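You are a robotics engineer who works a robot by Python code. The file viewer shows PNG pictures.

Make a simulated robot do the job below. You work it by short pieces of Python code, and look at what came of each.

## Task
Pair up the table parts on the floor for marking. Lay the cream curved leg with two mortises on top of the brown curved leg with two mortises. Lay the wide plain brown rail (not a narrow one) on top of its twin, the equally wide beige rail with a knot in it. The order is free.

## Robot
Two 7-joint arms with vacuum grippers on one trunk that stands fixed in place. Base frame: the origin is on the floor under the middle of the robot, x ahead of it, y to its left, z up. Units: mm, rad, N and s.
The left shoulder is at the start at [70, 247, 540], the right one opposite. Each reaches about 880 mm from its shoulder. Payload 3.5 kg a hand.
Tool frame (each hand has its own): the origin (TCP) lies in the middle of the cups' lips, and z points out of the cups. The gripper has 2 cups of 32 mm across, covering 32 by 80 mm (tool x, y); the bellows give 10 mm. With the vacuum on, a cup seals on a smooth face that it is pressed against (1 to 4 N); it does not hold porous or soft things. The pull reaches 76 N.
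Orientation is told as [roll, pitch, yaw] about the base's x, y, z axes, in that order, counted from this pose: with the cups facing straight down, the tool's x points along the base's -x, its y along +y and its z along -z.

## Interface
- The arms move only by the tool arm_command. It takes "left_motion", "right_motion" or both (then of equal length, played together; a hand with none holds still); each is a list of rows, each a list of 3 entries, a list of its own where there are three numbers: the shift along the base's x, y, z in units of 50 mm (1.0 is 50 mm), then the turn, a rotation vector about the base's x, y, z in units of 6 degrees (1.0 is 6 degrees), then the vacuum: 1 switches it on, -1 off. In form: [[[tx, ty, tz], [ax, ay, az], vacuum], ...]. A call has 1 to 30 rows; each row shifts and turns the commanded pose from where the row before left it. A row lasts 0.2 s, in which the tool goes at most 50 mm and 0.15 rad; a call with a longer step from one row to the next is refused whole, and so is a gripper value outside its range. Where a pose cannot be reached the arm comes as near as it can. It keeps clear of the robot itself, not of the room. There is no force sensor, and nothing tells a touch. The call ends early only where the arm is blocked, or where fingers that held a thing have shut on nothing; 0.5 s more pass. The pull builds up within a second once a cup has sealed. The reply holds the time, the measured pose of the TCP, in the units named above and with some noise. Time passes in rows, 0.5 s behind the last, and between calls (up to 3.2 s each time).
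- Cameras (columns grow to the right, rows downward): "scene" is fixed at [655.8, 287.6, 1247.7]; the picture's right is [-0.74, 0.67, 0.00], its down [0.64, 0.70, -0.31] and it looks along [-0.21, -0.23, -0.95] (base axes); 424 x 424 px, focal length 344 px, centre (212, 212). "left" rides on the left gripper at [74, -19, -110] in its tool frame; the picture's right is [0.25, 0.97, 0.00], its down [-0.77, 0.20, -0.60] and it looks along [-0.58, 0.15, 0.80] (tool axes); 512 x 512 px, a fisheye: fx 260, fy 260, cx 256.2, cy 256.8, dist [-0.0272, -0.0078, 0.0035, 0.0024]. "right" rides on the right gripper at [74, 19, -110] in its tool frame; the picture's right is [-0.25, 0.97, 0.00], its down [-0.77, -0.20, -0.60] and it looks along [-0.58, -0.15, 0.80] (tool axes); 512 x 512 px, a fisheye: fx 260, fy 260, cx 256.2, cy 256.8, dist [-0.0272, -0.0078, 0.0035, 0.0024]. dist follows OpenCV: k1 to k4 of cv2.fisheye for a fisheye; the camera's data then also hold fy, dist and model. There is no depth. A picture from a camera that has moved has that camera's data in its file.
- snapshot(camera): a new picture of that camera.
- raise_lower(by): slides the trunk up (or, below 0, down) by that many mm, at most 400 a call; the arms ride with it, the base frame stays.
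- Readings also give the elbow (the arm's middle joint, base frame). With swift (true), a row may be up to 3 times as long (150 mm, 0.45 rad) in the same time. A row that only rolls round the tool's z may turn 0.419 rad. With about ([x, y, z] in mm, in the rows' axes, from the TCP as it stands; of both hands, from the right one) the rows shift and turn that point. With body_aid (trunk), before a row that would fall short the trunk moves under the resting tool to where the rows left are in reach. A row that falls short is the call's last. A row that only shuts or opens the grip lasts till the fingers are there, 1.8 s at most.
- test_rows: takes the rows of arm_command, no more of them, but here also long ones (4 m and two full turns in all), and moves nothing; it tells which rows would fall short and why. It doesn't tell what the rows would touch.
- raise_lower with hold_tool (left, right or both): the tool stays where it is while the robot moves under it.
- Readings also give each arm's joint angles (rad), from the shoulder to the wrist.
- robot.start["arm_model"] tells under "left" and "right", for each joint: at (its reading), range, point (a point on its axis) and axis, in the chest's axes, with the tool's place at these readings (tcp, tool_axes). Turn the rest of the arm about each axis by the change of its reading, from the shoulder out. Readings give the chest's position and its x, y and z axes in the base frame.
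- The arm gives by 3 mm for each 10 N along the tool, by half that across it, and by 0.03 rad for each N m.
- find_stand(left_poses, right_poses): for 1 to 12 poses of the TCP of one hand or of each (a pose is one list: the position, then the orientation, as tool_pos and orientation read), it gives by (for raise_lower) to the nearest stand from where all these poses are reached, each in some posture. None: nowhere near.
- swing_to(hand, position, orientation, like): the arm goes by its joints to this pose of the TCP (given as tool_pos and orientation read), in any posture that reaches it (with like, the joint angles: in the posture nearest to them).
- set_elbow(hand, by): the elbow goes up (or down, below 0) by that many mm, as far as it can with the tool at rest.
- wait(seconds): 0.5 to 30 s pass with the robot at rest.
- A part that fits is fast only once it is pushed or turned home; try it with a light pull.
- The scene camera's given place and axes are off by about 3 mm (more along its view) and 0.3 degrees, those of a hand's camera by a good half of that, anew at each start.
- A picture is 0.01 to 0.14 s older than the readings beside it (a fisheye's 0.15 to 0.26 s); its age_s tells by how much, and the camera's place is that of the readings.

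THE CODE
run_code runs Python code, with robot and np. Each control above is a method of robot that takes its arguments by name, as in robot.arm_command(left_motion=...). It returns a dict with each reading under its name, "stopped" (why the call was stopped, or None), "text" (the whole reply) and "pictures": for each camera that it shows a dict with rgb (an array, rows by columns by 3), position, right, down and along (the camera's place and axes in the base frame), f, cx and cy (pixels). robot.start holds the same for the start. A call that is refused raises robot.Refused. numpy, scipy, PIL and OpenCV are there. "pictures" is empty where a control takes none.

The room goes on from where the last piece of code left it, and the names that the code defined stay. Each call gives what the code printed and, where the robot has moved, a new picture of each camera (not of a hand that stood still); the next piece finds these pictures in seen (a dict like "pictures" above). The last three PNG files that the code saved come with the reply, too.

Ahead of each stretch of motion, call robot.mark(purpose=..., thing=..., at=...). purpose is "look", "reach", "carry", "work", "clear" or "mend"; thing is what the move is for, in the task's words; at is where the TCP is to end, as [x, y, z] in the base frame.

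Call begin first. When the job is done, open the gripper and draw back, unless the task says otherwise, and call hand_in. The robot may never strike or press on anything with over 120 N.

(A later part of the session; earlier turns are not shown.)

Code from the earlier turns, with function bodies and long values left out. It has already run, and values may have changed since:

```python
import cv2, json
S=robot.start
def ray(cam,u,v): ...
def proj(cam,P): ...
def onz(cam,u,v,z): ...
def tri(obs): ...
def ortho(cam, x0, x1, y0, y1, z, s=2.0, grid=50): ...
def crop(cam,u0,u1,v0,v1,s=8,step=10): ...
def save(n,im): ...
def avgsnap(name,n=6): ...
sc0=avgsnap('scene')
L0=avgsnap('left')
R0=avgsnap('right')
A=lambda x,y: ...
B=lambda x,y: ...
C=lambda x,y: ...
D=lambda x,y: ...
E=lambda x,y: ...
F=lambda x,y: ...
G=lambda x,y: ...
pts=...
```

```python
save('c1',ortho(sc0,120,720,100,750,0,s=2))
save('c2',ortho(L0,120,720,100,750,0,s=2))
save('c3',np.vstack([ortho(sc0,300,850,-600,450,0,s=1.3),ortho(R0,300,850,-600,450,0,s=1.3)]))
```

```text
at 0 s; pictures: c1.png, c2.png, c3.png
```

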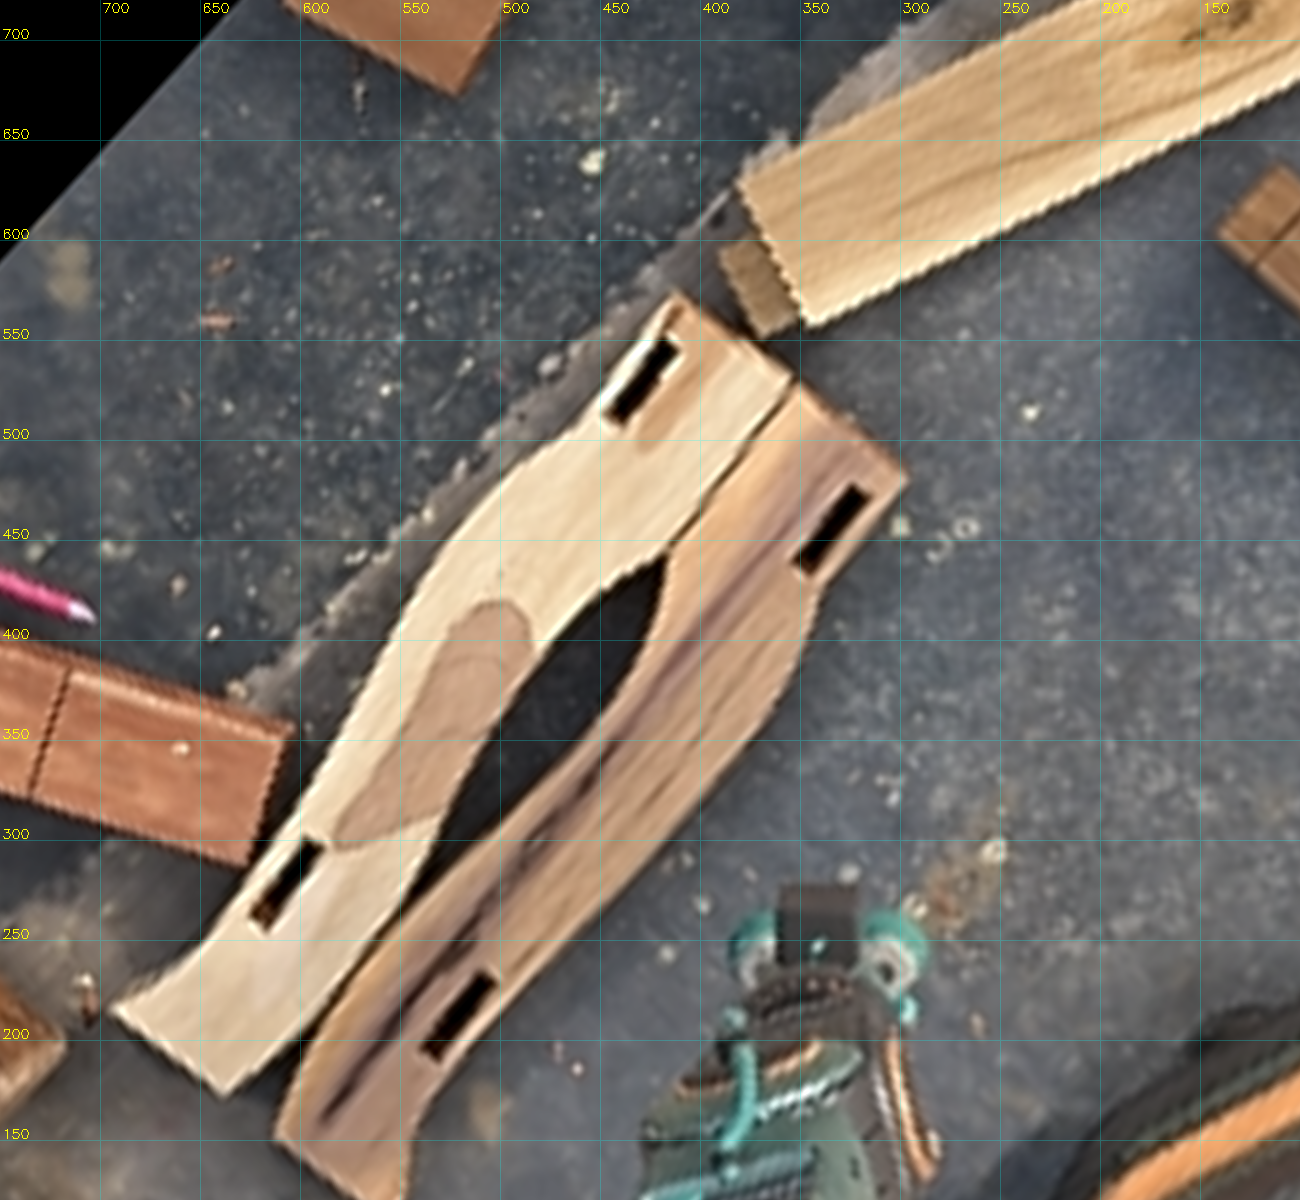

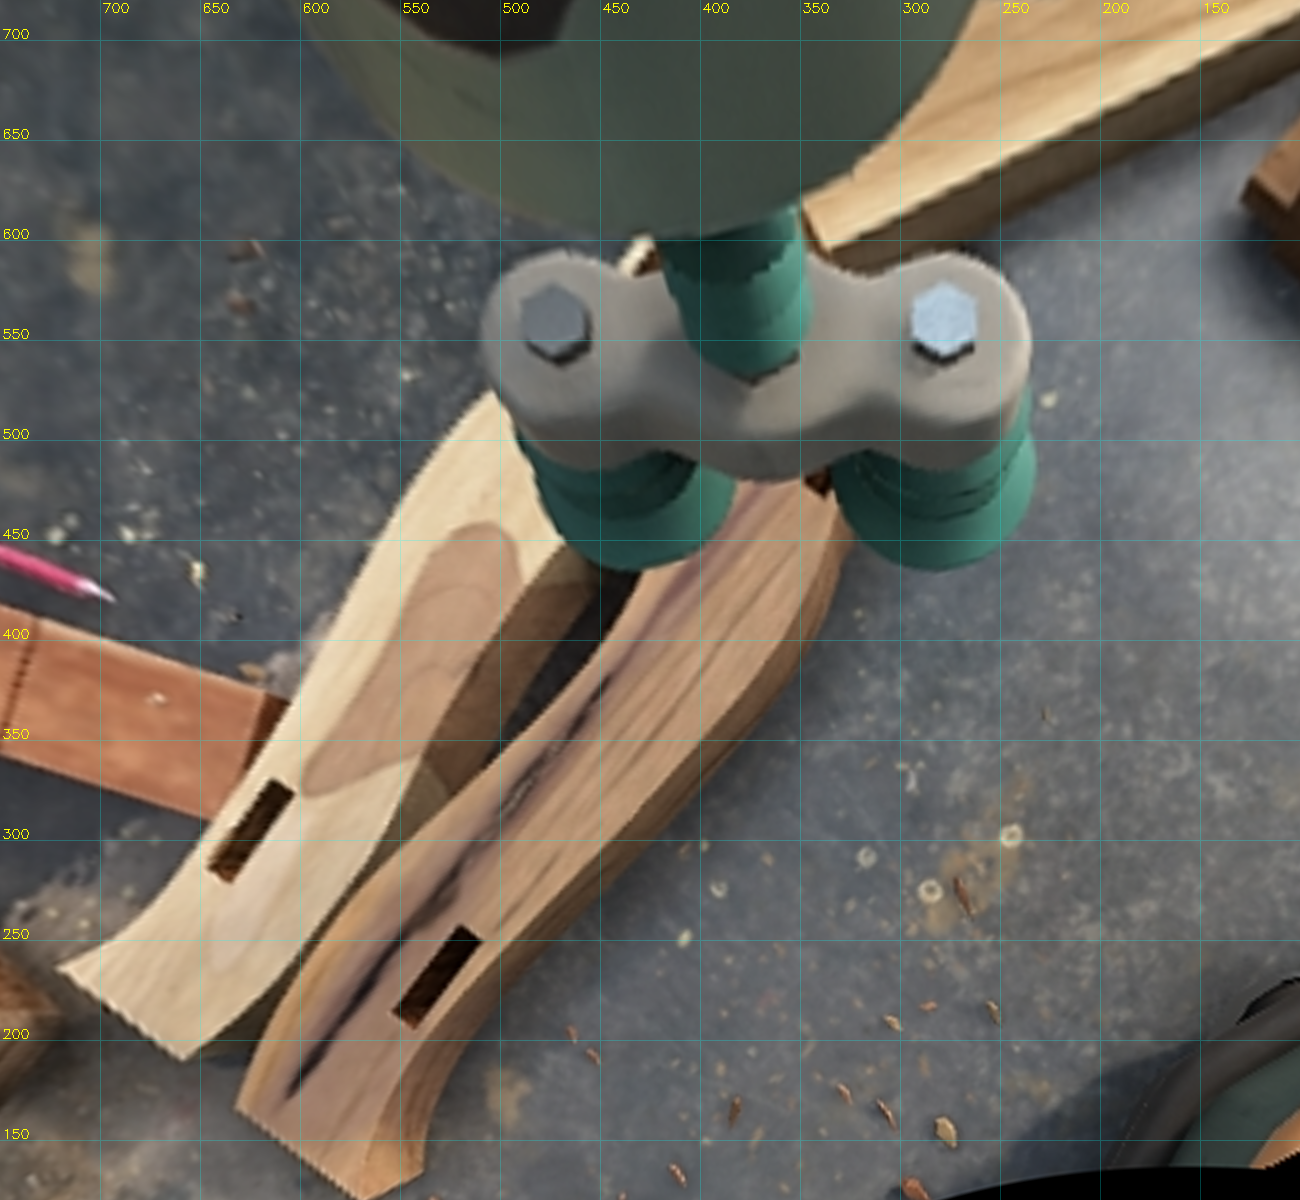

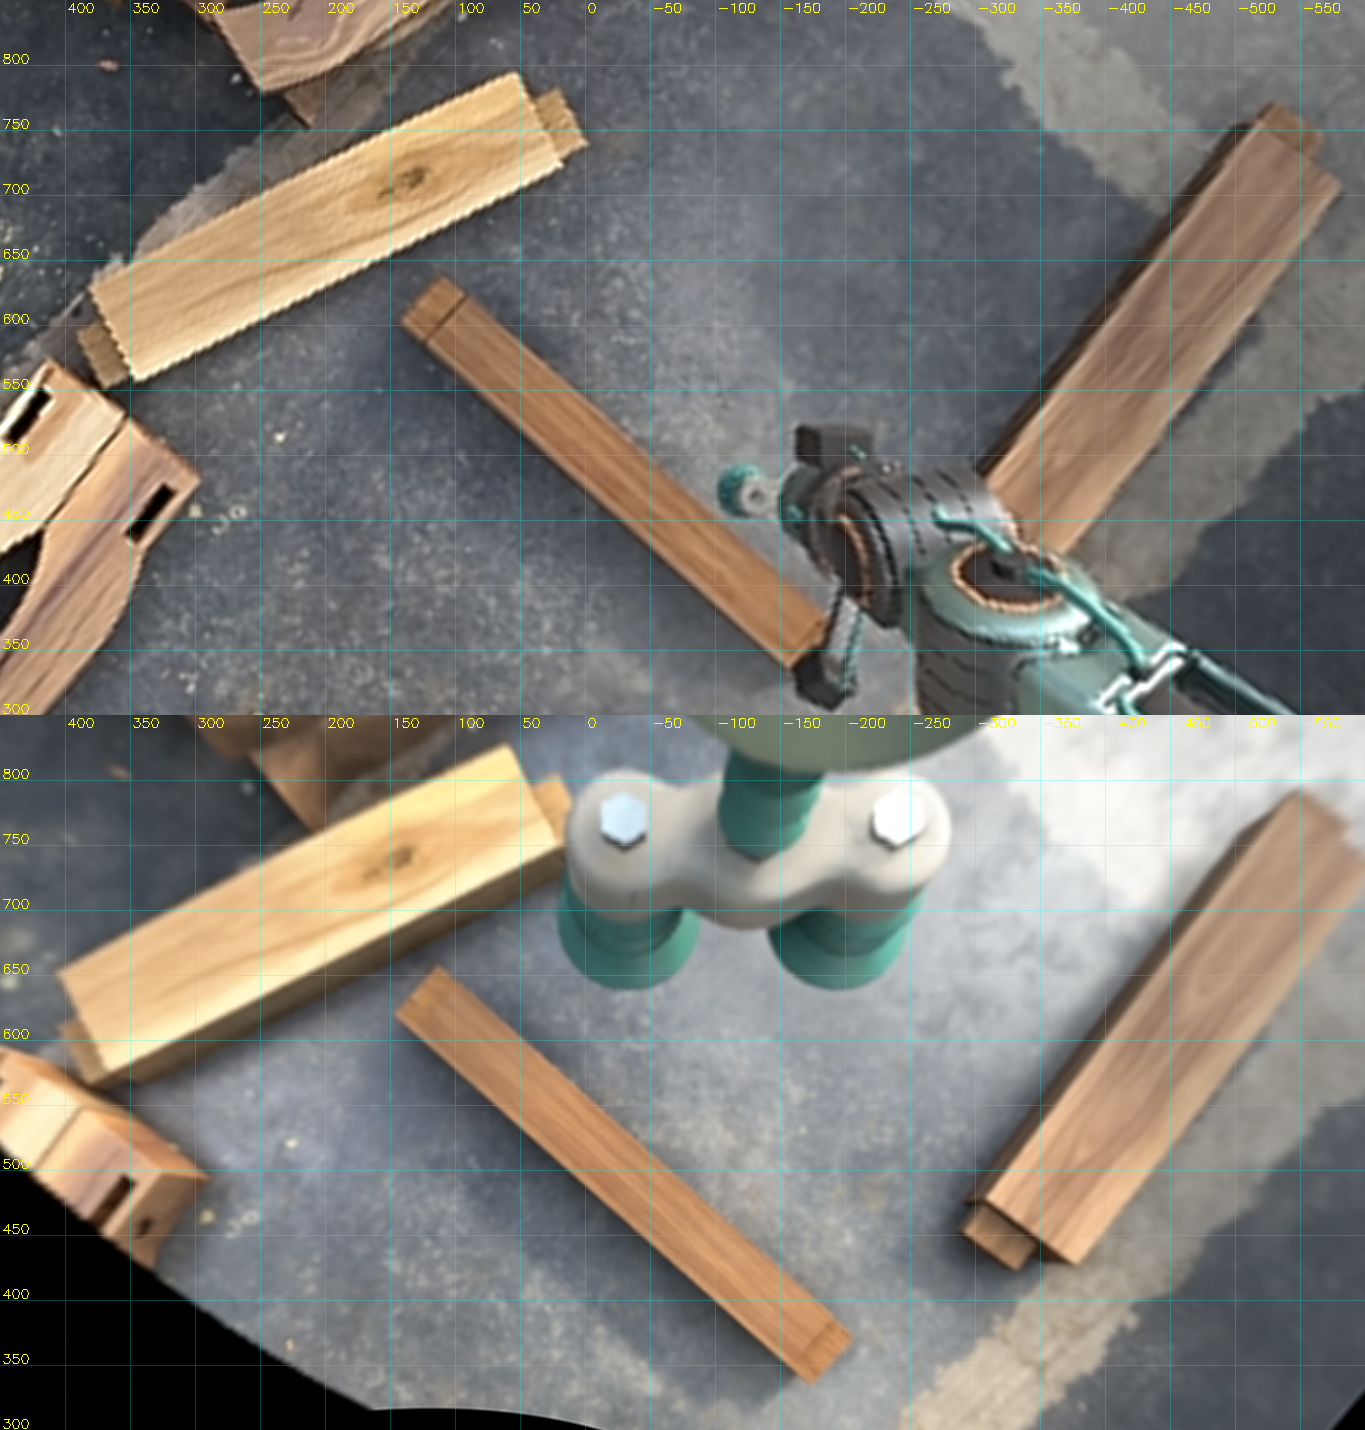

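```python
from scipy.optimize import least_squares
from scipy.spatial.transform import Rotation as Rot
def O(cam,x1,y1,s,z=0):
    return lambda c,r:(cam,*proj(cam,[x1-r/s,y1-c/s,z]))
Os=O(sc0,720,750,2); Ol=O(L0,720,750,2); Os2=O(sc0,850,450,1.3); Or2=O(R0,850,450,1.3)
floor=[[Os(994,850),Ol(1011,836)],[Os(915,907),Ol(931,891)],[Os(849,873),Ol(866,857)],[Os(702,904),Ol(718,889)],[Os(667,954),Ol(684,938)],
 [Os(35,551),Ol(56,535)],[Os(108,546),Ol(128,534)],[Os(386,391),Ol(406,375)],[Os(894,797),Ol(912,783)],
 pts['floor dot'],pts['floor ring'],[C(1176,211),F(823,175)],[Os(592,161),F(1098,704)],[C(94,491),F(286,1329)],[C(945,318),F(762,482)],
 [Os2(278,641),Or2(290,1345-715)]]
leg=[pts[k] for k in ['brownleg toe','brownleg heel','cream heel','cream toe','brown mort low','cream mort low','brown top out','brown/cream top in','cream top out']]
rail=[pts[k] for k in ['beige 1','beige 2','beige 3','beige 4','knot','brail far r','brail far l']]
def adj(cam,p):
    c=dict(cam); R=Rot.from_rotvec(p[3:6]).as_matrix()
    c['position']=cam['position']+p[:3]
    for k in ['right','down','along']: c[k]=R@cam[k]
    return c
cams=[sc0,L0,R0]
idx=lambda c:[i for i,k in enumerate(cams) if k is c][0]
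allp=[(o,0) for o in floor]+[(o,1) for o in leg]+[(o,2) for o in rail]
nf=len(floor)
vert=[(nf+0,B(1021,70)),(nf+6,F(828,271)),(nf+9+6,E(408,1192))]
x0=np.r_[np.zeros(18),40,30,np.concatenate([tri(o)[0][:2] for o,_ in allp])]
def res(x):
    cs=[adj(c,x[6*i:6*i+6]) for i,c in enumerate(cams)]; zs=[0,x[18],x[19]]; r=[]
    for j,(o,g) in enumerate(allp):
        P=[x[20+2*j],x[21+2*j],zs[g]]
        for c,u,v in o: r+=list((proj(cs[idx(c)],P)-[u,v])/0.5)
    for j,(c,u,v) in vert: r+=list((proj(cs[idx(c)],[x[20+2*j],x[21+2*j],0])-[u,v])/0.5)
    for i in range(3):
        k=1 if i==0 else .55
        r+=list(x[6*i:6*i+3]/(np.array([3,3,6 if i==0 else 3])*k))+list(x[6*i+3:6*i+6]/(np.radians(.3)*k))
    return np.array(r)
sol=least_squares(res,x0,loss='soft_l1',x_scale='jac'); x=sol.x
for i in range(3): print(x[6*i:6*i+3].round(1),np.degrees(x[6*i+3:6*i+6]).round(2))
print('leg,rail z',x[18:20],np.sqrt(np.mean(sol.fun**2)))
print(x[20+2*nf:].reshape(-1,2).round(1))
camfix=[x[6*i:6*i+6].copy() for i in range(3)]
sc,Lc,Rc=[adj(c,camfix[i]) for i,c in enumerate(cams)]
save('c1',ortho(sc,100,650,250,750,40,s=2.5))
save('c2',np.vstack([ortho(sc,520,840,-50,450,30,s=2.5),ortho(Rc,520,840,-50,450,30,s=2.5)]))
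save('c3',np.hstack([ortho(sc,390,820,-600,-240,30,s=2.5),ortho(Rc,390,820,-600,-240,30,s=2.5)]))
```

```text
[ 0.9 -2.5 -4. ] [-0.24 -0.24  0.03]
[ 0.1  0.4 -0.4] [-0.03 -0.06  0.14]
[-0.4  0.1  1.8] [-0.03 -0.01 -0.06]
leg,rail z [40.18674011 30.76218661] 0.42849421339086063
[[ 134.   537.8]
 [ 175.5  592.9]
 [ 196.8  617. ]
 [ 237.7  672.4]
 [ 234.4  503.9]
 [ 298.5  586.3]
 [ 493.1  289.7]
 [ 537.9  343.8]
 [ 580.4  402.7]
 [ 726.8   16.5]
 [ 798.    51.4]
 [ 565.9  335.3]
 [ 635.8  372.1]
 [ 718.7  126.8]
 [ 713.3 -568.3]
 [ 761.  -505. ]]
at 0 s; pictures: c1.png, c2.png, c3.png
```

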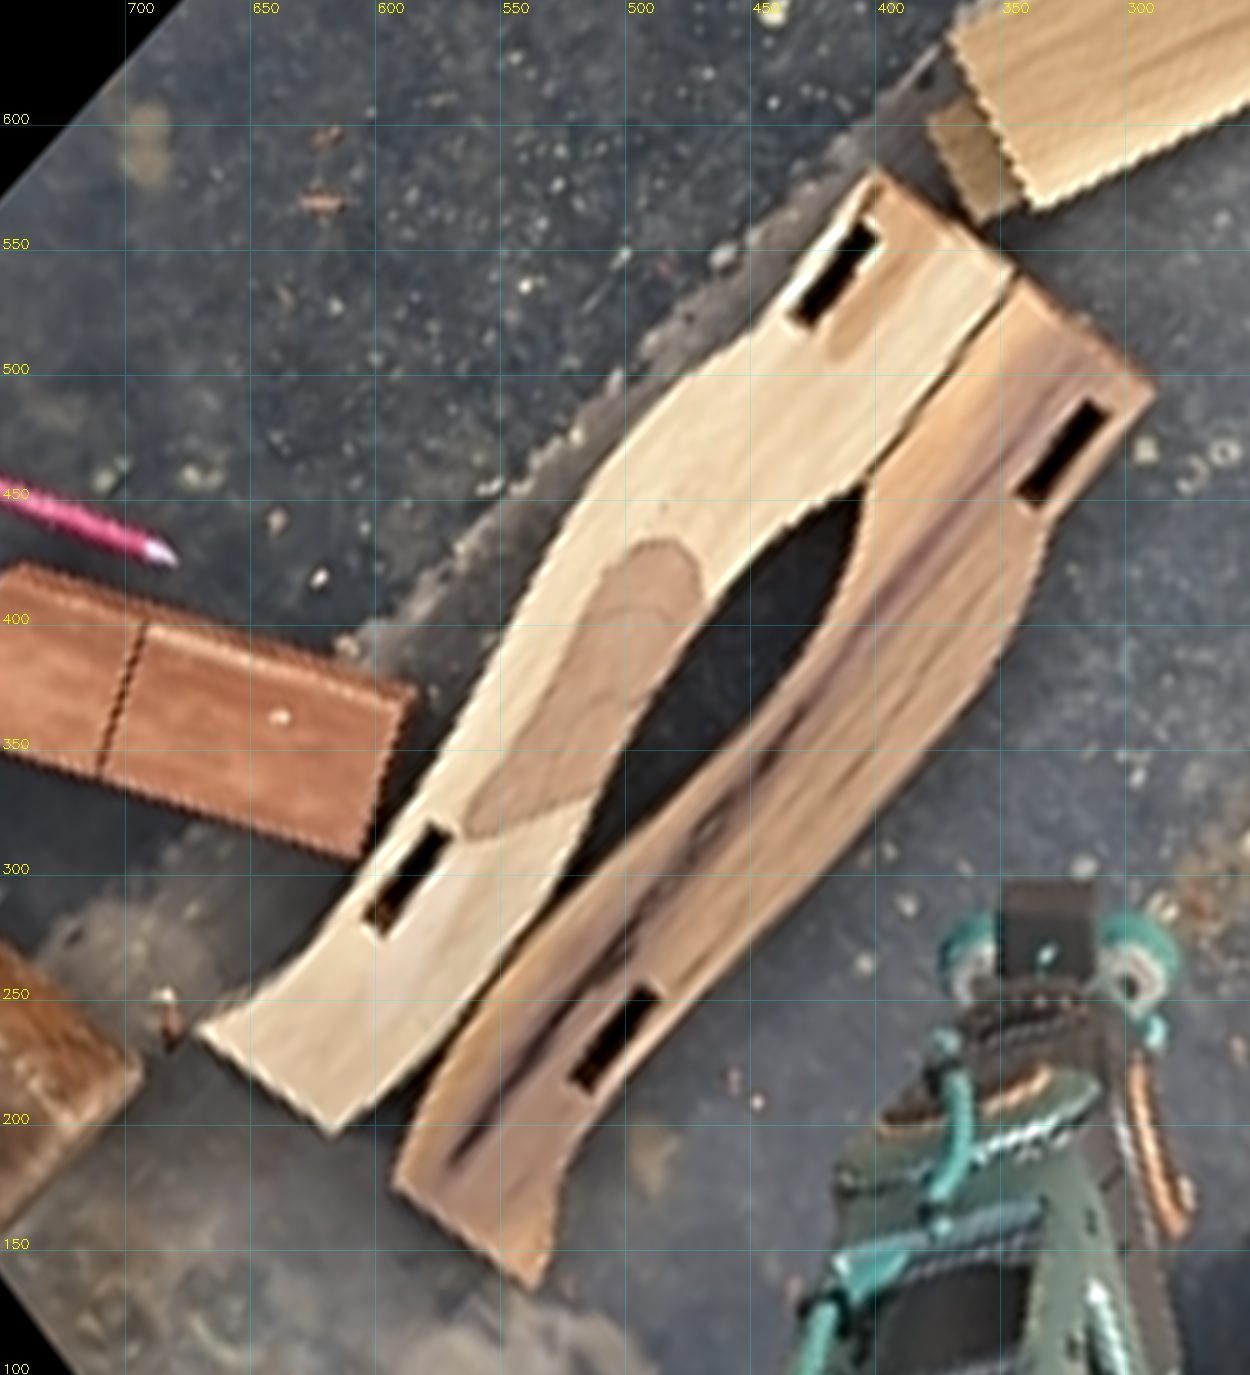

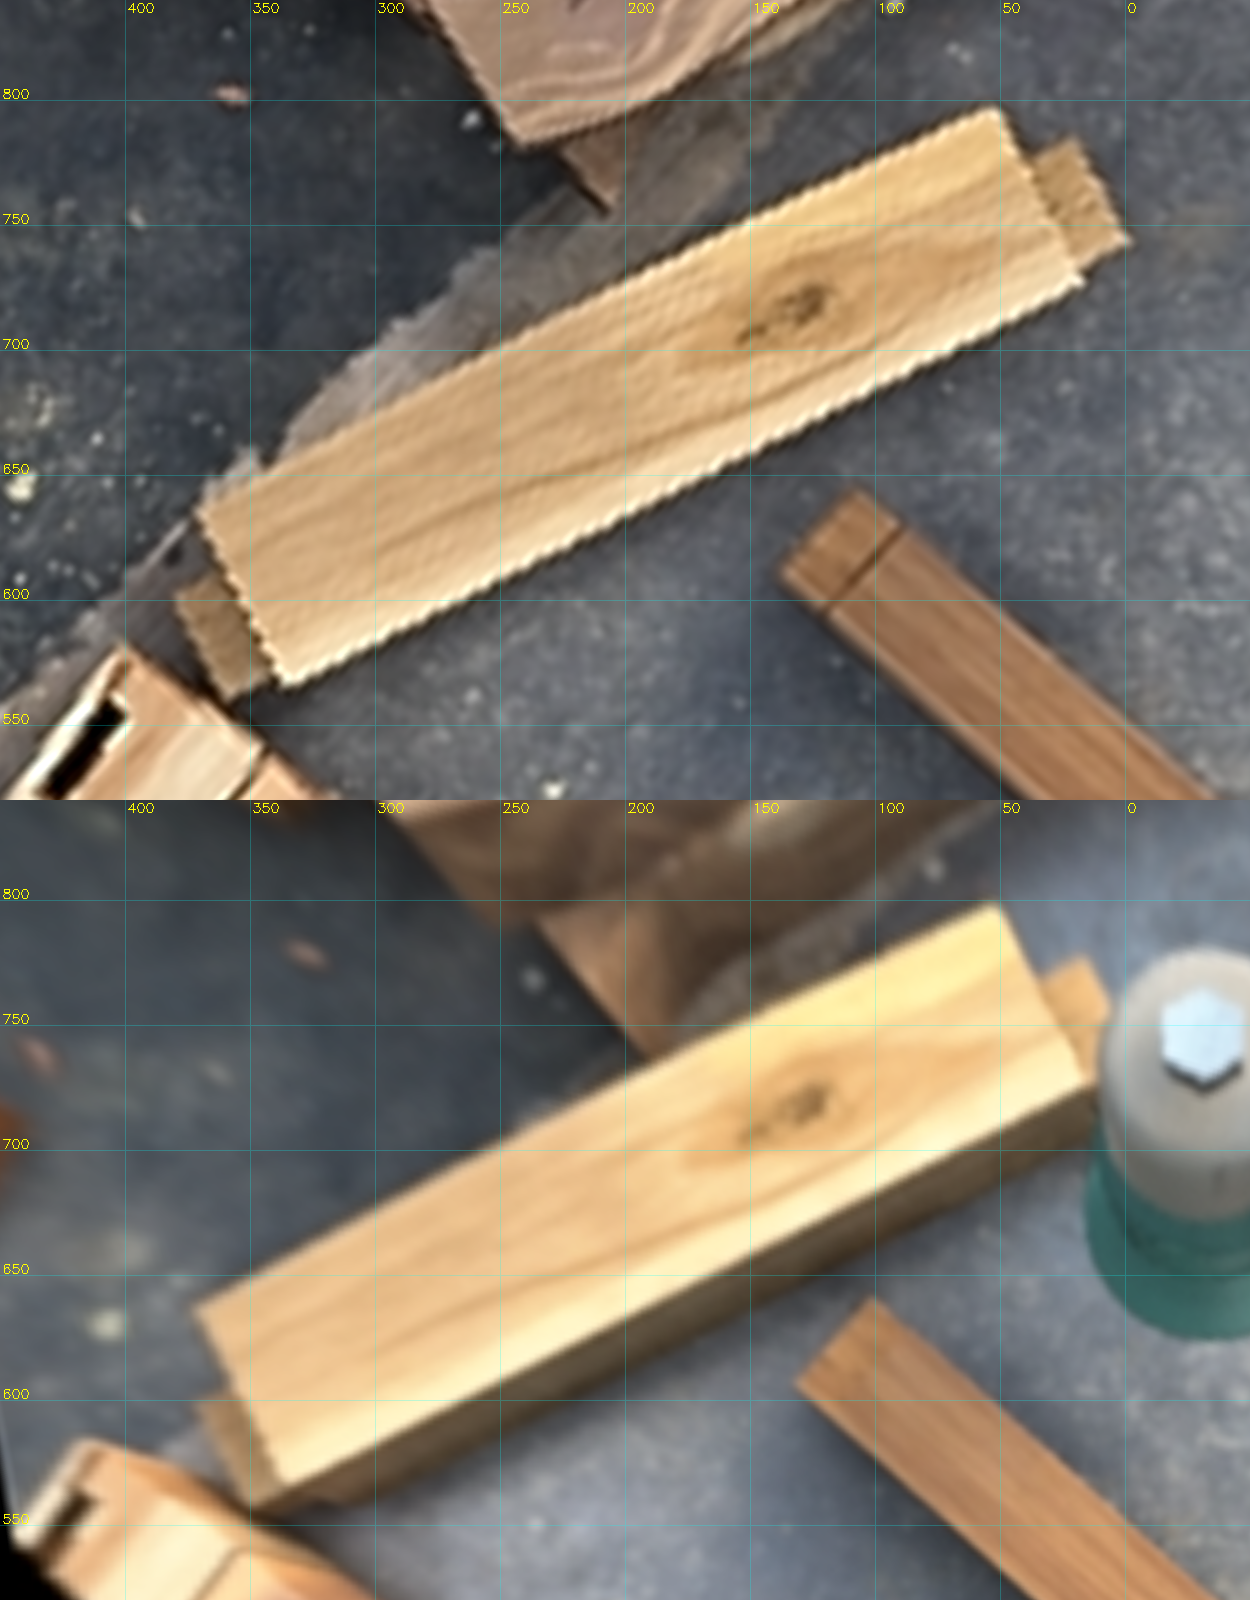

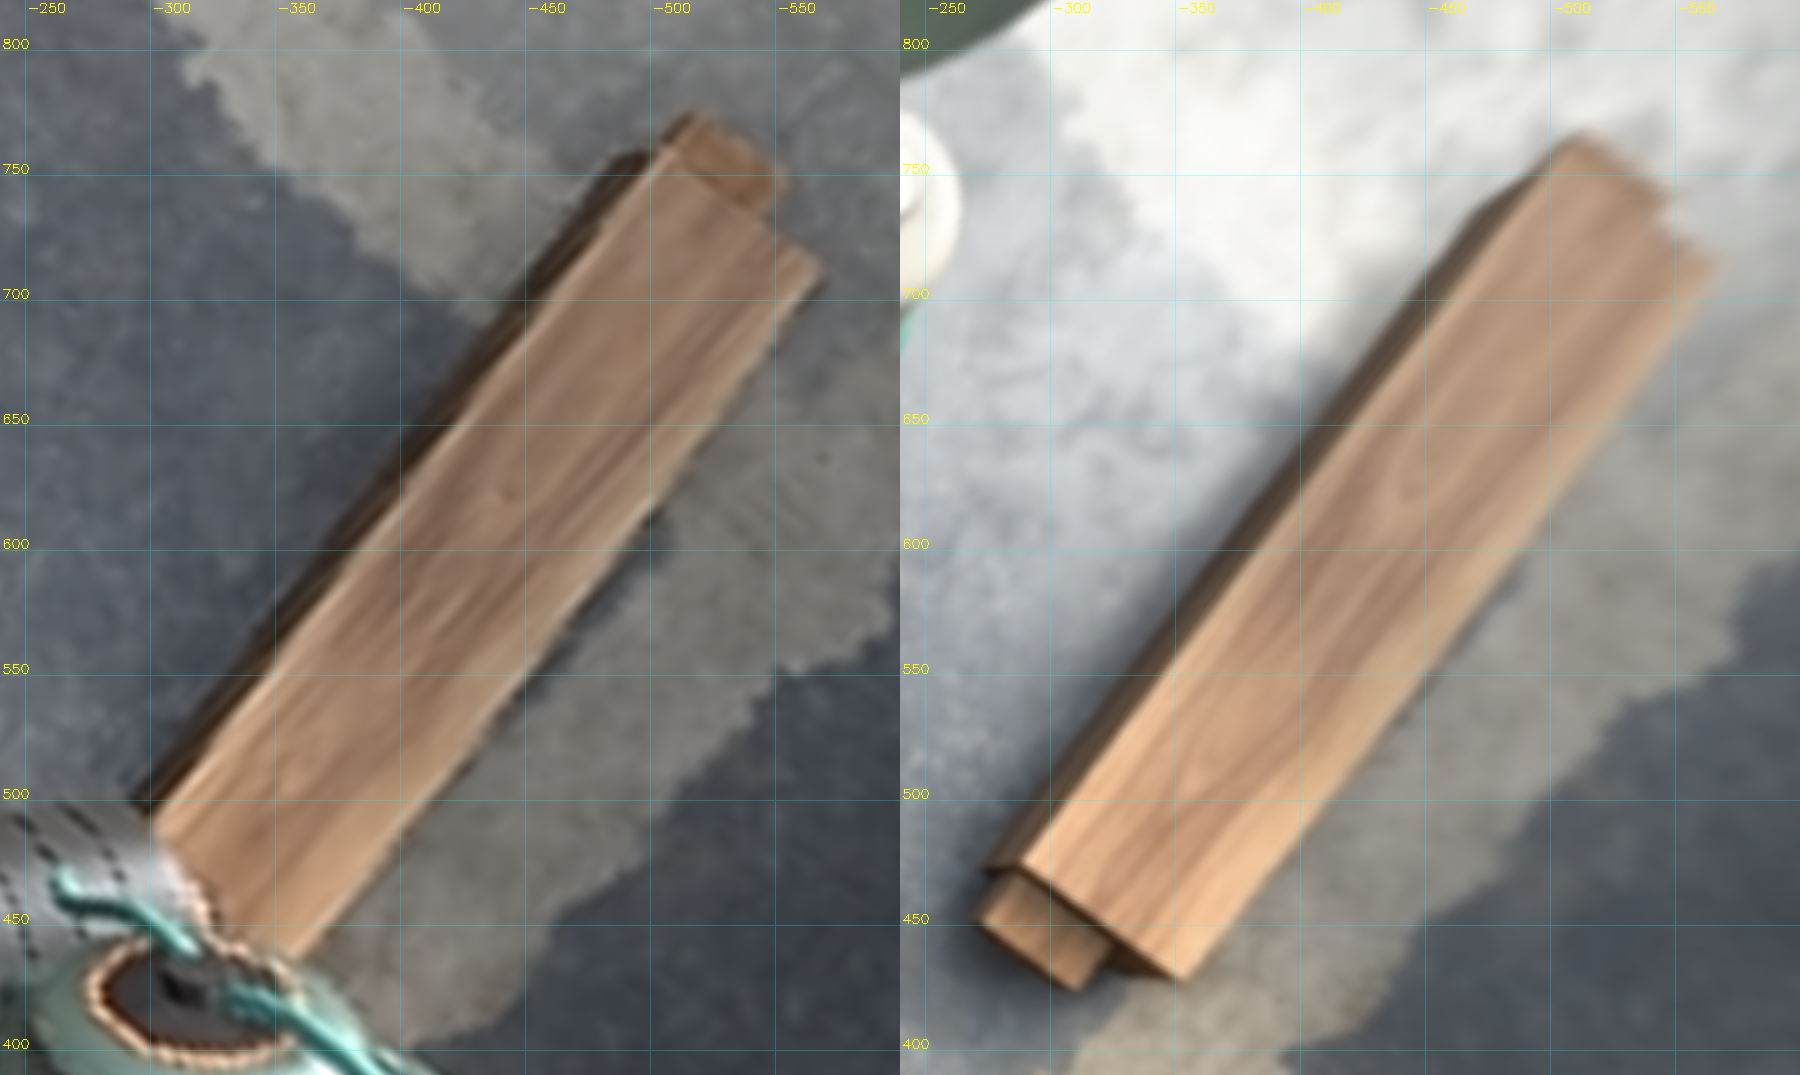

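```python
px=lambda L:np.array([[650-r/2.5,750-c/2.5] for c,r in L])
cream=px([(870,172),(1013,272),(868,470),(850,488),(800,512),(760,543),(720,585),(690,630),(650,700),(620,755),(590,812),(560,875),(525,932),(480,990),(440,1040),(390,1090),(332,1134),(195,1030),(250,1000),(300,960),(350,892),(400,815),(450,733),(500,640),(545,555),(585,485),(630,428),(690,375),(750,335)])
brown=px([(1016,278),(1152,394),(1050,530),(1035,580),(1005,650),(965,710),(900,780),(820,870),(740,950),(670,1030),(610,1100),(575,1155),(555,1220),(535,1290),(393,1186),(415,1110),(445,1050),(490,990),(550,912),(620,845),(700,778),(760,715),(810,655),(845,590),(862,530),(868,476)])
def cent(P):
    x,y=P.T; x2,y2=np.roll(x,-1),np.roll(y,-1); c=x*y2-x2*y; a=c.sum()/2
    return np.array([((x+x2)*c).sum(),((y+y2)*c).sum()])/(6*a),abs(a)
def mask(P):
    m=np.zeros((800,800),np.uint8); cv2.fillPoly(m,[np.round(np.c_[800-P[:,1],800-P[:,0]]*8).astype(np.int32)],1,shift=3); return m
def paxis(P):
    r,c=np.nonzero(mask(P)); X=np.c_[800-r,800-c].astype(float); w,v=np.linalg.eigh(np.cov(X.T)); d=v[:,1]*np.sign(v[1,1]); return np.degrees(np.arctan2(-d[0],d[1]))
cc,ca=cent(cream); bc,ba=cent(brown); print(cc,ca,paxis(cream),bc,ba,paxis(brown))
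R2=lambda a:np.array([[np.cos(a),-np.sin(a)],[np.sin(a),np.cos(a)]])
mb=mask(brown)
ab=np.radians(paxis(brown)); ub=np.array([-np.sin(ab),np.cos(ab)]); nb=np.array([np.cos(ab),np.sin(ab)])
ims=[]
for base in (0,180):
    best=[]
    for a in np.arange(-8,12,1.):
        for dn in range(-12,13,2):
            for du in (-6,-3,0,3,6):
                P=(cream-cc)@R2(np.radians(a+base)).T+bc+dn*nb+du*ub
                best.append(((mask(P)&mb).sum()/ca,a+base,dn,du))
    best.sort(reverse=True); print(best[:4])
    _,a,dn,du=best[0]
    P=(cream-cc)@R2(np.radians(a)).T+bc+dn*nb+du*ub
    ims.append(np.dstack([mb*200,mask(P)*200,mask(cream)*120])[180:700,100:560])
P=(cream-cc)@R2(np.radians(paxis(brown)-paxis(cream))).T+bc
print((mask(P)&mb).sum()/ca)
ims.append(np.dstack([mb*200,mask(P)*200,mask(cream)*120])[180:700,100:560])
save('c1',np.hstack(ims))
# cup margins
cf=cream.astype(np.float32)
for yaw in (28,31,34,37):
    for dn in (0,3,6,9):
        a=np.radians(yaw); u=np.array([-np.sin(a),np.cos(a)]); n=np.array([np.cos(a),np.sin(a)])
        g=cc+dn*n
        print(yaw,dn,g.round(1),[round(cv2.pointPolygonTest(cf,tuple(map(float,g+s*24*u)),True),1) for s in (-1,1)])
print(robot.find_stand(left_poses=[[*cc,36,0,0,.55],[*bc,76,0,0,.6],[*bc,230,0,0,.6]],right_poses=[[594,-429,26,0,0,.92],[682,194,56,0,0,.47],[682,194,200,0,0,.47]]))
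```

```text
[391.73672397 505.65677834] 29659.760000000017 53.73006909779456 [338.97697158 440.14206686] 29399.039999999986 53.272018865272685
[(np.float64(0.8299460278842441), np.float64(0.0), 4, 0), (np.float64(0.8285636835901568), np.float64(1.0), 4, 0), (np.float64(0.8285299678756668), np.float64(0.0), 6, 0), (np.float64(0.8283276735887272), np.float64(1.0), 6, 0)]
[(np.float64(0.8914097753993958), np.float64(180.0), 0, 6), (np.float64(0.8911737653979663), np.float64(179.0), 0, 6), (np.float64(0.8896228425314293), np.float64(179.0), -2, 6), (np.float64(0.8894879796734696), np.float64(180.0), -2, 6)]
0.8245177978513645
28 0 [391.7 505.7] [11.6, 26.8]
28 3 [394.4 507.1] [14.1, 24.3]
28 6 [397.  508.5] [16.8, 21.8]
28 9 [399.7 509.9] [19.4, 19.3]
31 0 [391.7 505.7] [12.6, 27.9]
31 3 [394.3 507.2] [15.3, 25.3]
31 6 [396.9 508.7] [18.0, 22.7]
31 9 [399.5 510.3] [20.7, 20.1]
34 0 [391.7 505.7] [13.8, 29.0]
34 3 [394.2 507.3] [16.5, 26.3]
34 6 [396.7 509. ] [19.3, 23.7]
34 9 [399.2 510.7] [22.1, 21.0]
37 0 [391.7 505.7] [14.9, 30.1]
37 3 [394.1 507.5] [17.8, 27.4]
37 6 [396.5 509.3] [20.6, 24.6]
37 9 [398.9 511.1] [23.4, 21.9]
{'stopped': None, 'text': 'by: None', 'by': None, 'pictures': {}}
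at 0 s; pictures: scene, c1.png
```

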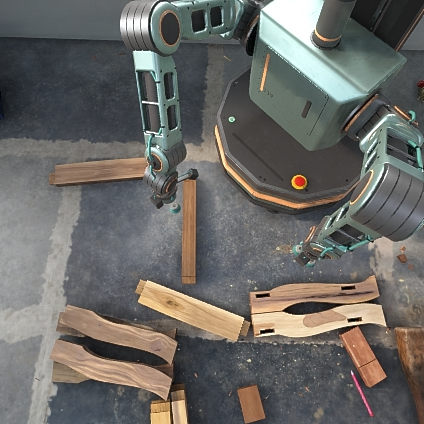

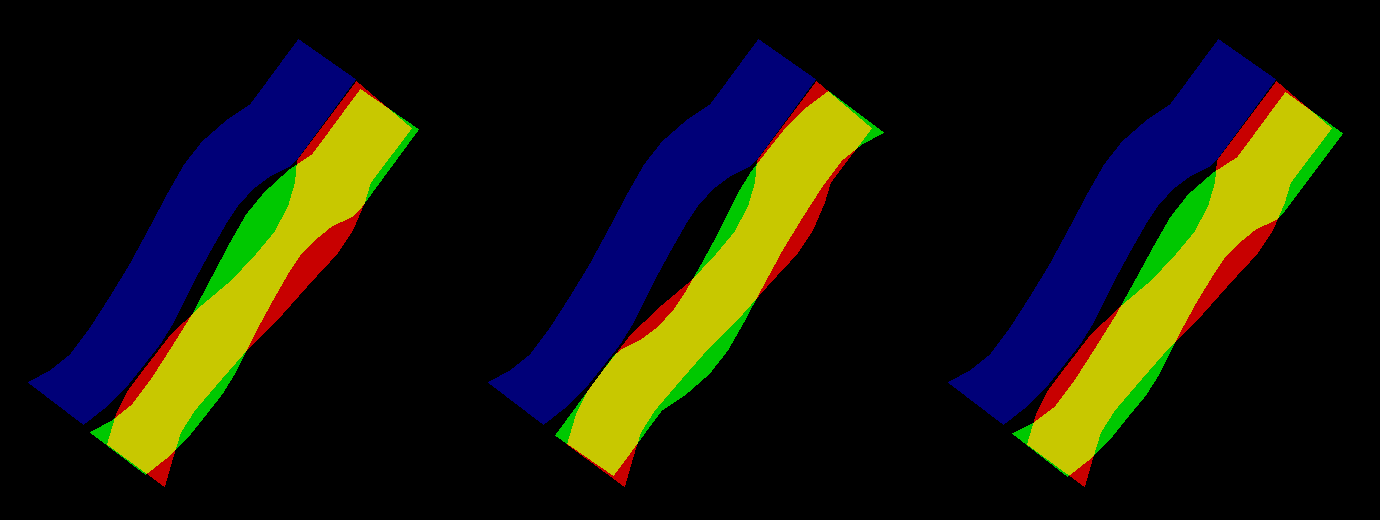

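```python
for yaw in (54,57,60):
    for dn in (0,3,6,9):
        a=np.radians(yaw); u=np.array([-np.sin(a),np.cos(a)]); n=np.array([np.cos(a),np.sin(a)])
        g=cc+dn*n
        print(yaw,dn,g.round(1),[round(cv2.pointPolygonTest(cf,tuple(map(float,g+s*24*u)),True),1) for s in (-1,1)])
rad=np.radians
def fs(h,p,yaw):
    return robot.find_stand(**{h+'_poses':[[*map(float,p),0,0,float(rad(yaw))]]})['by']
for h,p,y in [('left',[395,510,35],58),('left',[342,444,76],58),('right',[594,-429,25],53),('right',[682,194,56],27),('right',[740,78,56],27),('left',[682,194,56],27),('left',[682,194,120],27),('left',[594,-429,25],53),('left',[487,-348,25],53),
              ('right',[520,-140,25],138),('left',[520,-140,25],-42),('left',[520,-140,140],-42),('right',[370,220,25],50),('left',[370,220,25],50)]:
    print(h,p,y,fs(h,p,y))
# narrow rail outline
Rr=lambda x,y:(Rc,x*512/1272,y*512/1272)
Sx=lambda x,y:(sc,x/3,y/3)
print(tri([Sx(546,851),Rr(935,499)]),tri([Sx(587,851),Rr(975,444)]))
print([onz(*Rr(*p),20).round(0) for p in [(368,138),(338,208),(935,499),(975,444)]])
```

```text
54 0 [391.7 505.7] [21.9, 27.2]
54 3 [393.5 508.1] [24.9, 30.2]
54 6 [395.3 510.5] [27.9, 31.0]
54 9 [397.  512.9] [30.9, 28.0]
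57 0 [391.7 505.7] [23.2, 26.0]
57 3 [393.4 508.2] [26.2, 29.0]
57 6 [395.  510.7] [29.2, 32.0]
57 9 [396.6 513.2] [32.2, 29.2]
60 0 [391.7 505.7] [24.4, 24.7]
60 3 [393.2 508.3] [27.4, 27.7]
60 6 [394.7 510.9] [30.4, 30.7]
60 9 [396.2 513.5] [32.0, 30.4]
left [395, 510, 35] 58 0.0
left [342, 444, 76] 58 0.0
right [594, -429, 25] 53 0.0
right [682, 194, 56] 27 None
right [740, 78, 56] 27 None
left [682, 194, 56] 27 None
left [682, 194, 120] 27 0.0
left [594, -429, 25] 53 None
left [487, -348, 25] 53 None
right [520, -140, 25] 138 0.0
left [520, -140, 25] -42 None
left [520, -140, 140] -42 None
right [370, 220, 25] 50 None
left [370, 220, 25] 50 0.0
(array([645.6522259 , 106.07925568,  21.16559901]), [0.3, 0.3]) (array([610.71616656, 137.96908602,  20.28486865]), [0.8, 0.8])
[array([ 339., -168.,   20.]), array([ 373., -198.,   20.]), array([647., 107.,  20.]), array([612., 138.,  20.])]
at 0 s; pictures: scene
```

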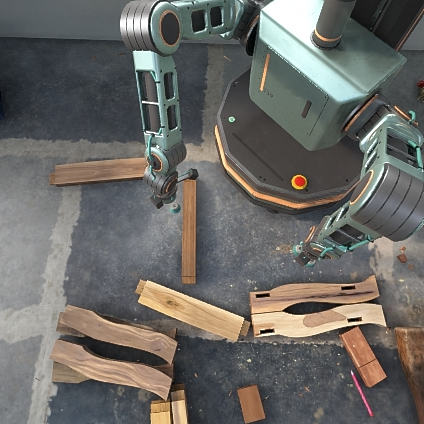

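```python
import time
t=time.time()
for h,yaw in (('left',27),('right',27)):
    print(h)
    ys=list(range(300,-201,-50))
    print('    ',' '.join(f'{y:5d}' for y in ys))
    for x_ in (700,650,600,550,500,450,400,350):
        print(x_,' ',' '.join(f'{str(fs(h,[x_,y,26],yaw)):>5s}' for y in ys))
        if time.time()-t>100: break
print(time.time()-t)
```

```text
left
       300   250   200   150   100    50     0   -50  -100  -150  -200
700    None  None  None  None  None  None  None  None  None  None  None
650    None  None  None  None  None  None  None  None  None  None  None
600     0.0   0.0   0.0   0.0   0.0   0.0  None  None  None  None  None
550     0.0   0.0   0.0   0.0   0.0   0.0  None  None  None  None  None
500     0.0   0.0   0.0   0.0   0.0   0.0 100.0  None  None  None  None
450     0.0   0.0   0.0   0.0   0.0   0.0   0.0 100.0  None  None  None
400     0.0   0.0   0.0   0.0   0.0   0.0   0.0   0.0   0.0  None  None
350     0.0   0.0   0.0  None  None  None  None   0.0   0.0   0.0  None
right
       300   250   200   150   100    50     0   -50  -100  -150  -200
700    None  None  None  None  None  None  None  None  None  None  None
650    None  None  None  None  None  None  None  None  None  None  None
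600    None  None  None  None  None  None  None   0.0   0.0   0.0   0.0
550    None  None  None  None  None   0.0   0.0   0.0   0.0   0.0   0.0
500    None  None  None  None  None   0.0   0.0   0.0   0.0   0.0   0.0
450    None  None  None  None   0.0   0.0   0.0   0.0   0.0   0.0   0.0
400    None  None  None  None   0.0   0.0   0.0   0.0   0.0   0.0   0.0
350    None  None  None  None  None  None  None  None  None   0.0   0.0
17.521344900131226
at 0 s; pictures: scene
```

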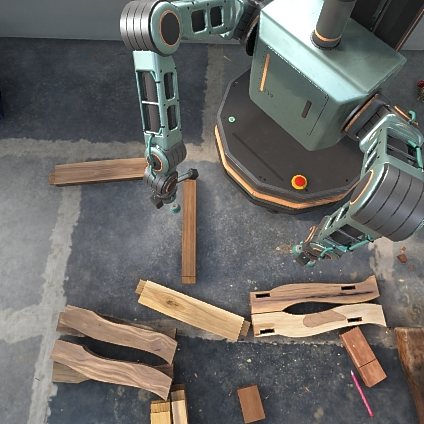

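```python
def tr(h,wps,start=None):
    p=np.array(start[:3] if start else S[h+'_tool_pos'],float); y=start[3] if start else 0; rows=[]
    for w in wps:
        rows.append([list((np.array(w[:3],float)-p)/50),[0,0,(w[3]-y)/6],-1]); p=np.array(w[:3],float); y=w[3]
    return robot.test_rows(**{h+'_motion':rows})['text']
BC=np.array([681.6,193.8]); uy=lambda d:np.array([-np.sin(rad(d)),np.cos(rad(d))]); ux=lambda d:np.array([np.cos(rad(d)),np.sin(rad(d))])
for b in (0,20,30,40,60):
    g=BC+b*uy(26.8)
    print(b,g.round(0),fs('left',[*g,55],26.8),tr('left',[[*g,130,26.8],[*g,55,26.8]]))
for px_ in [(745,600),(880,643),(668,522),(1010,615)]:
    print(px_,tri([Sx(*px_),(Lc,120*512/1272,248*512/1272)]))
save('c1',crop(sc0,200,370,100,225,s=8))
save('c2',crop(L0,0,220,0,130,s=6))
```

```text
0 [682. 194.] None every row is in reach
20 [673. 212.] None every row is in reach
30 [668. 221.] None every row is in reach
40 [664. 230.] None every row is in reach
60 [655. 247.] 0.0 every row is in reach
(745, 600) (array([278.33511566,  52.70990478,  84.52153133]), [1.1, 1.1])
(880, 643) (array([262.35063755, 210.31088492, 247.68047883]), [0.2, 0.2])
(668, 522) (array([ 266.34118391, -101.91678683,  -43.06735967]), [36.5, 36.5])
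(1010, 615) (array([229.60142249, 294.21360891, 361.50168903]), [28.6, 28.6])
at 0 s; pictures: scene, c1.png, c2.png
```

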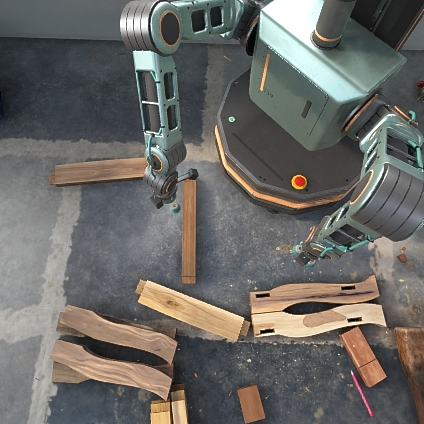

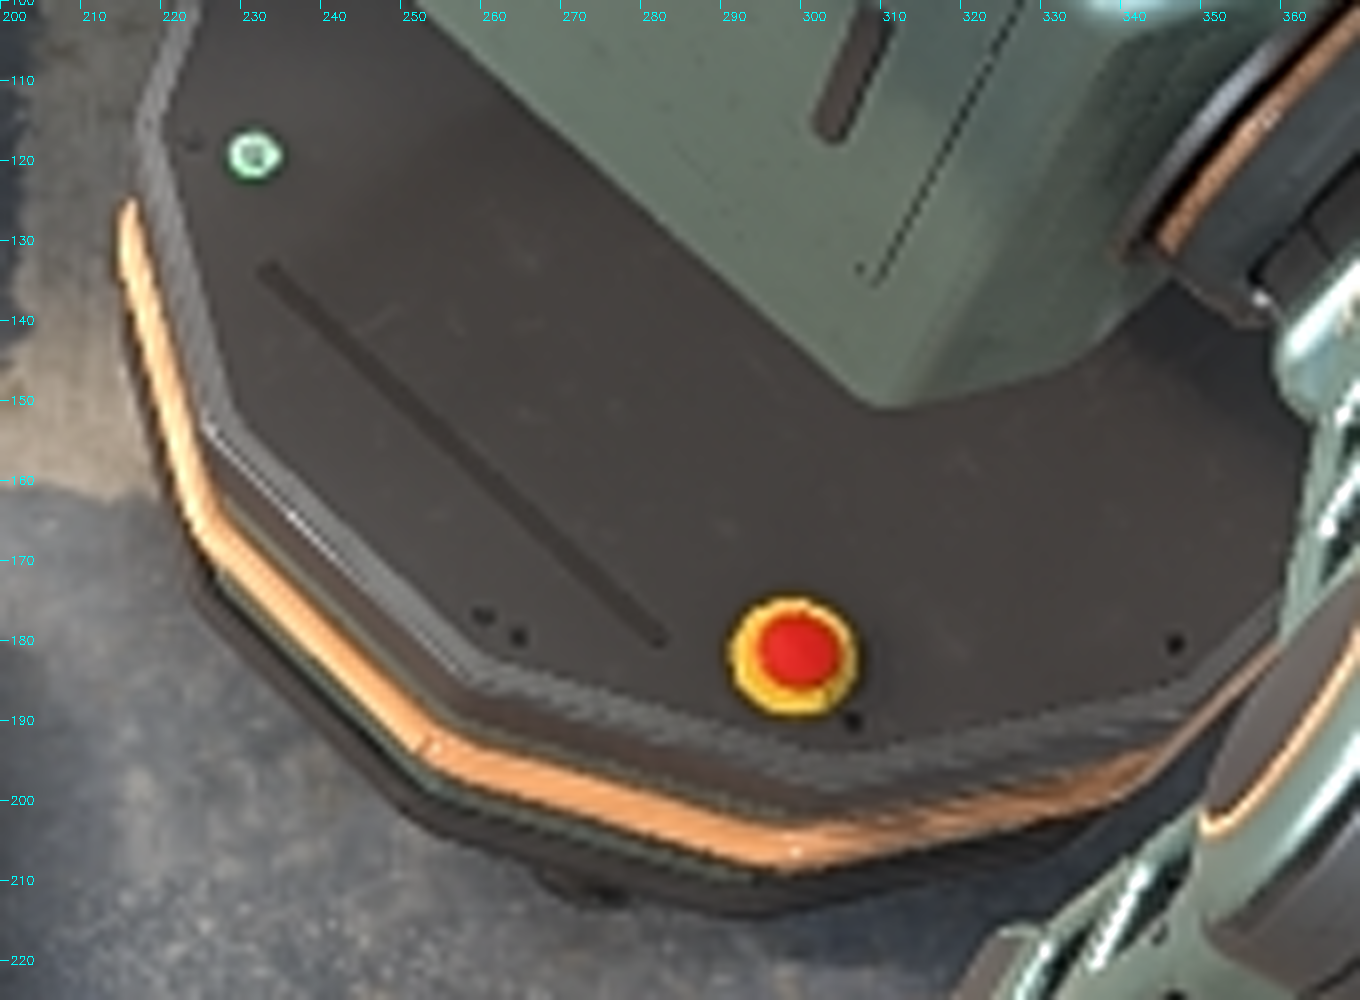

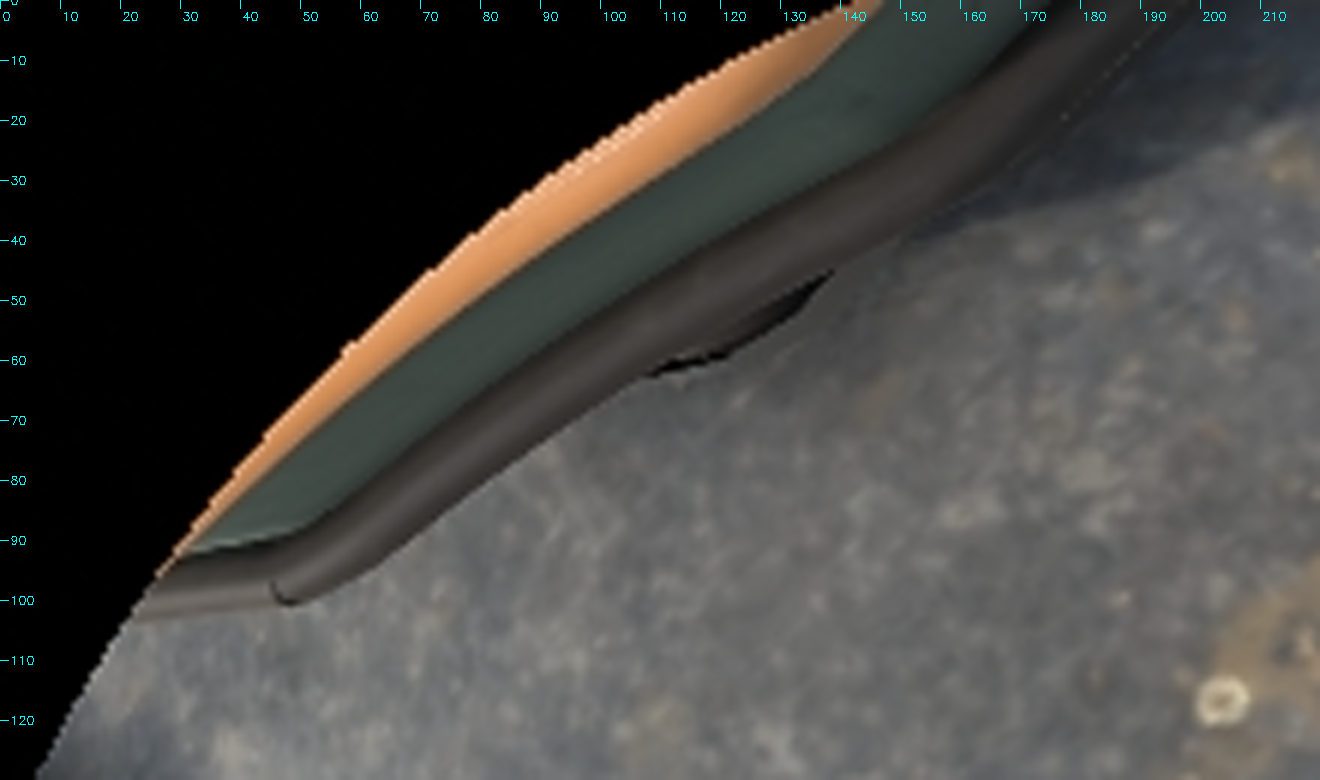

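```python
for x_ in (690,700,710,720):
    print(x_,tr('left',[[x_,194,130,26.8],[x_,194,55,26.8]]))
print('far side',tr('left',[[520,-140,150,-42],[520,-140,25,-42]]))
def rect(c,yaw,L,W): 
    c=np.array(c,float);u=uy(yaw);n=ux(yaw); return np.array([c+u*L/2+n*W/2,c+u*L/2-n*W/2,c-u*L/2-n*W/2,c-u*L/2+n*W/2])
narrow=np.array([[339,-168],[373,-198],[647,107],[612,138.]])
beige=rect(BC,26.8,408,80)
bp=[onz(sc,200+a/8,100+b/8,84)[:2] for a,b in [(190,600),(420,828),(760,918),(1010,870)]]
print(np.round(bp))
basep=np.array([[282,-75],[282,75],[218,195],[130,255],[0,280],[0,-280],[130,-255],[218,-195.]])
obst={'narrow':narrow,'beige':beige,'brown':brown,'base':basep}
def pdist(P,Q):
    def one(P,Q):
        Qf=Q.astype(np.float32); pts=np.concatenate([np.linspace(P[i],P[(i+1)%len(P)],12 if len(P)<9 else 2) for i in range(len(P))])
        return min(-cv2.pointPolygonTest(Qf,(float(a),float(b)),True) for a,b in pts)
    return min(one(P,Q),one(Q,P))
out=[]
for yaw in range(-45,61,5):
    best=[]
    for x_ in range(340,500,10):
        for y_ in range(40,240,10):
            P=rect([x_,y_],yaw,408,80); best.append((round(min(pdist(P,Q) for Q in obst.values()),1),x_,y_))
    print(yaw,sorted(best,reverse=True)[:3])
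```

```text
690 every row is in reach
700 left hand would fall short: row 2 (row 2: the arm is stretched; short by 11.0 mm and 0.0 rad; no clear posture reaches the last pose from here; it does with the tool turned by [0.244, -0.471, 0.0] rad about the base axes; with body_aid the robot looks for a place from which the rows are in reach)
710 left hand would fall short: row 2 (row 2: the arm is stretched; short by 32.0 mm and 0.0 rad; no clear posture reaches the last pose from here; it does with the tool turned by [-0.157, -0.489, 0.0] rad about the base axes; with body_aid the robot looks for a place from which the rows are in reach)
720 left hand would fall short: row 2 (row 2: the arm is stretched; short by 55.0 mm and 0.0 rad; no clear posture reaches the last pose from here; with body_aid the robot looks for a place from which the rows are in reach)
far side left hand would fall short: row 1, 2 (row 1: the arm would meet the robot's body; short by 167.0 mm and 0.227 rad; no clear posture reaches the last pose from here; it does with the tool turned by [-0.349, -0.384, 0.0] rad about the base axes; with body_aid the robot looks for a place from which the rows are in reach)
[[275. -79.]
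 [275.  72.]
 [194. 203.]
 [ 96. 263.]]
-45 [(5.5, 460, 70), (5.5, 460, 60), (5.3, 460, 50)]
-40 [(14.9, 460, 60), (10.4, 460, 70), (9.5, 450, 40)]
-35 [(18.2, 450, 80), (14.8, 450, 90), (12.0, 450, 70)]
-30 [(14.1, 450, 100), (13.0, 440, 90), (11.5, 430, 80)]
-25 [(10.5, 410, 80), (9.2, 400, 60), (8.4, 410, 70)]
-20 [(13.5, 400, 90), (8.5, 390, 80), (7.7, 390, 70)]
-15 [(12.0, 380, 90), (9.4, 380, 100), (8.6, 390, 100)]
-10 [(14.5, 370, 110), (14.0, 370, 100), (10.7, 380, 110)]
-5 [(15.7, 360, 120), (15.3, 360, 110), (12.8, 370, 120)]
0 [(18.0, 340, 120), (18.0, 340, 110), (17.9, 350, 120)]
5 [(21.7, 340, 130), (16.6, 340, 140), (15.0, 340, 120)]
10 [(19.5, 340, 150), (19.3, 340, 140), (12.7, 350, 150)]
15 [(24.8, 340, 160), (18.4, 340, 150), (17.6, 350, 160)]
20 [(25.6, 340, 170), (23.5, 340, 180), (19.0, 340, 160)]
25 [(30.5, 340, 190), (27.7, 340, 180), (23.9, 350, 190)]
30 [(38.0, 340, 200), (31.6, 340, 210), (31.3, 340, 190)]
35 [(43.2, 340, 210), (41.1, 340, 220), (36.5, 340, 200)]
40 [(51.3, 340, 230), (49.9, 340, 220), (44.2, 350, 230)]
45 [(58.3, 340, 230), (51.6, 340, 220), (50.8, 350, 230)]
50 [(59.1, 340, 230), (52.4, 340, 220), (51.6, 350, 230)]
55 [(56.9, 340, 230), (50.3, 340, 220), (49.5, 350, 230)]
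60 [(48.3, 350, 230), (43.3, 340, 230), (41.4, 360, 230)]
at 0 s; pictures: scene
```

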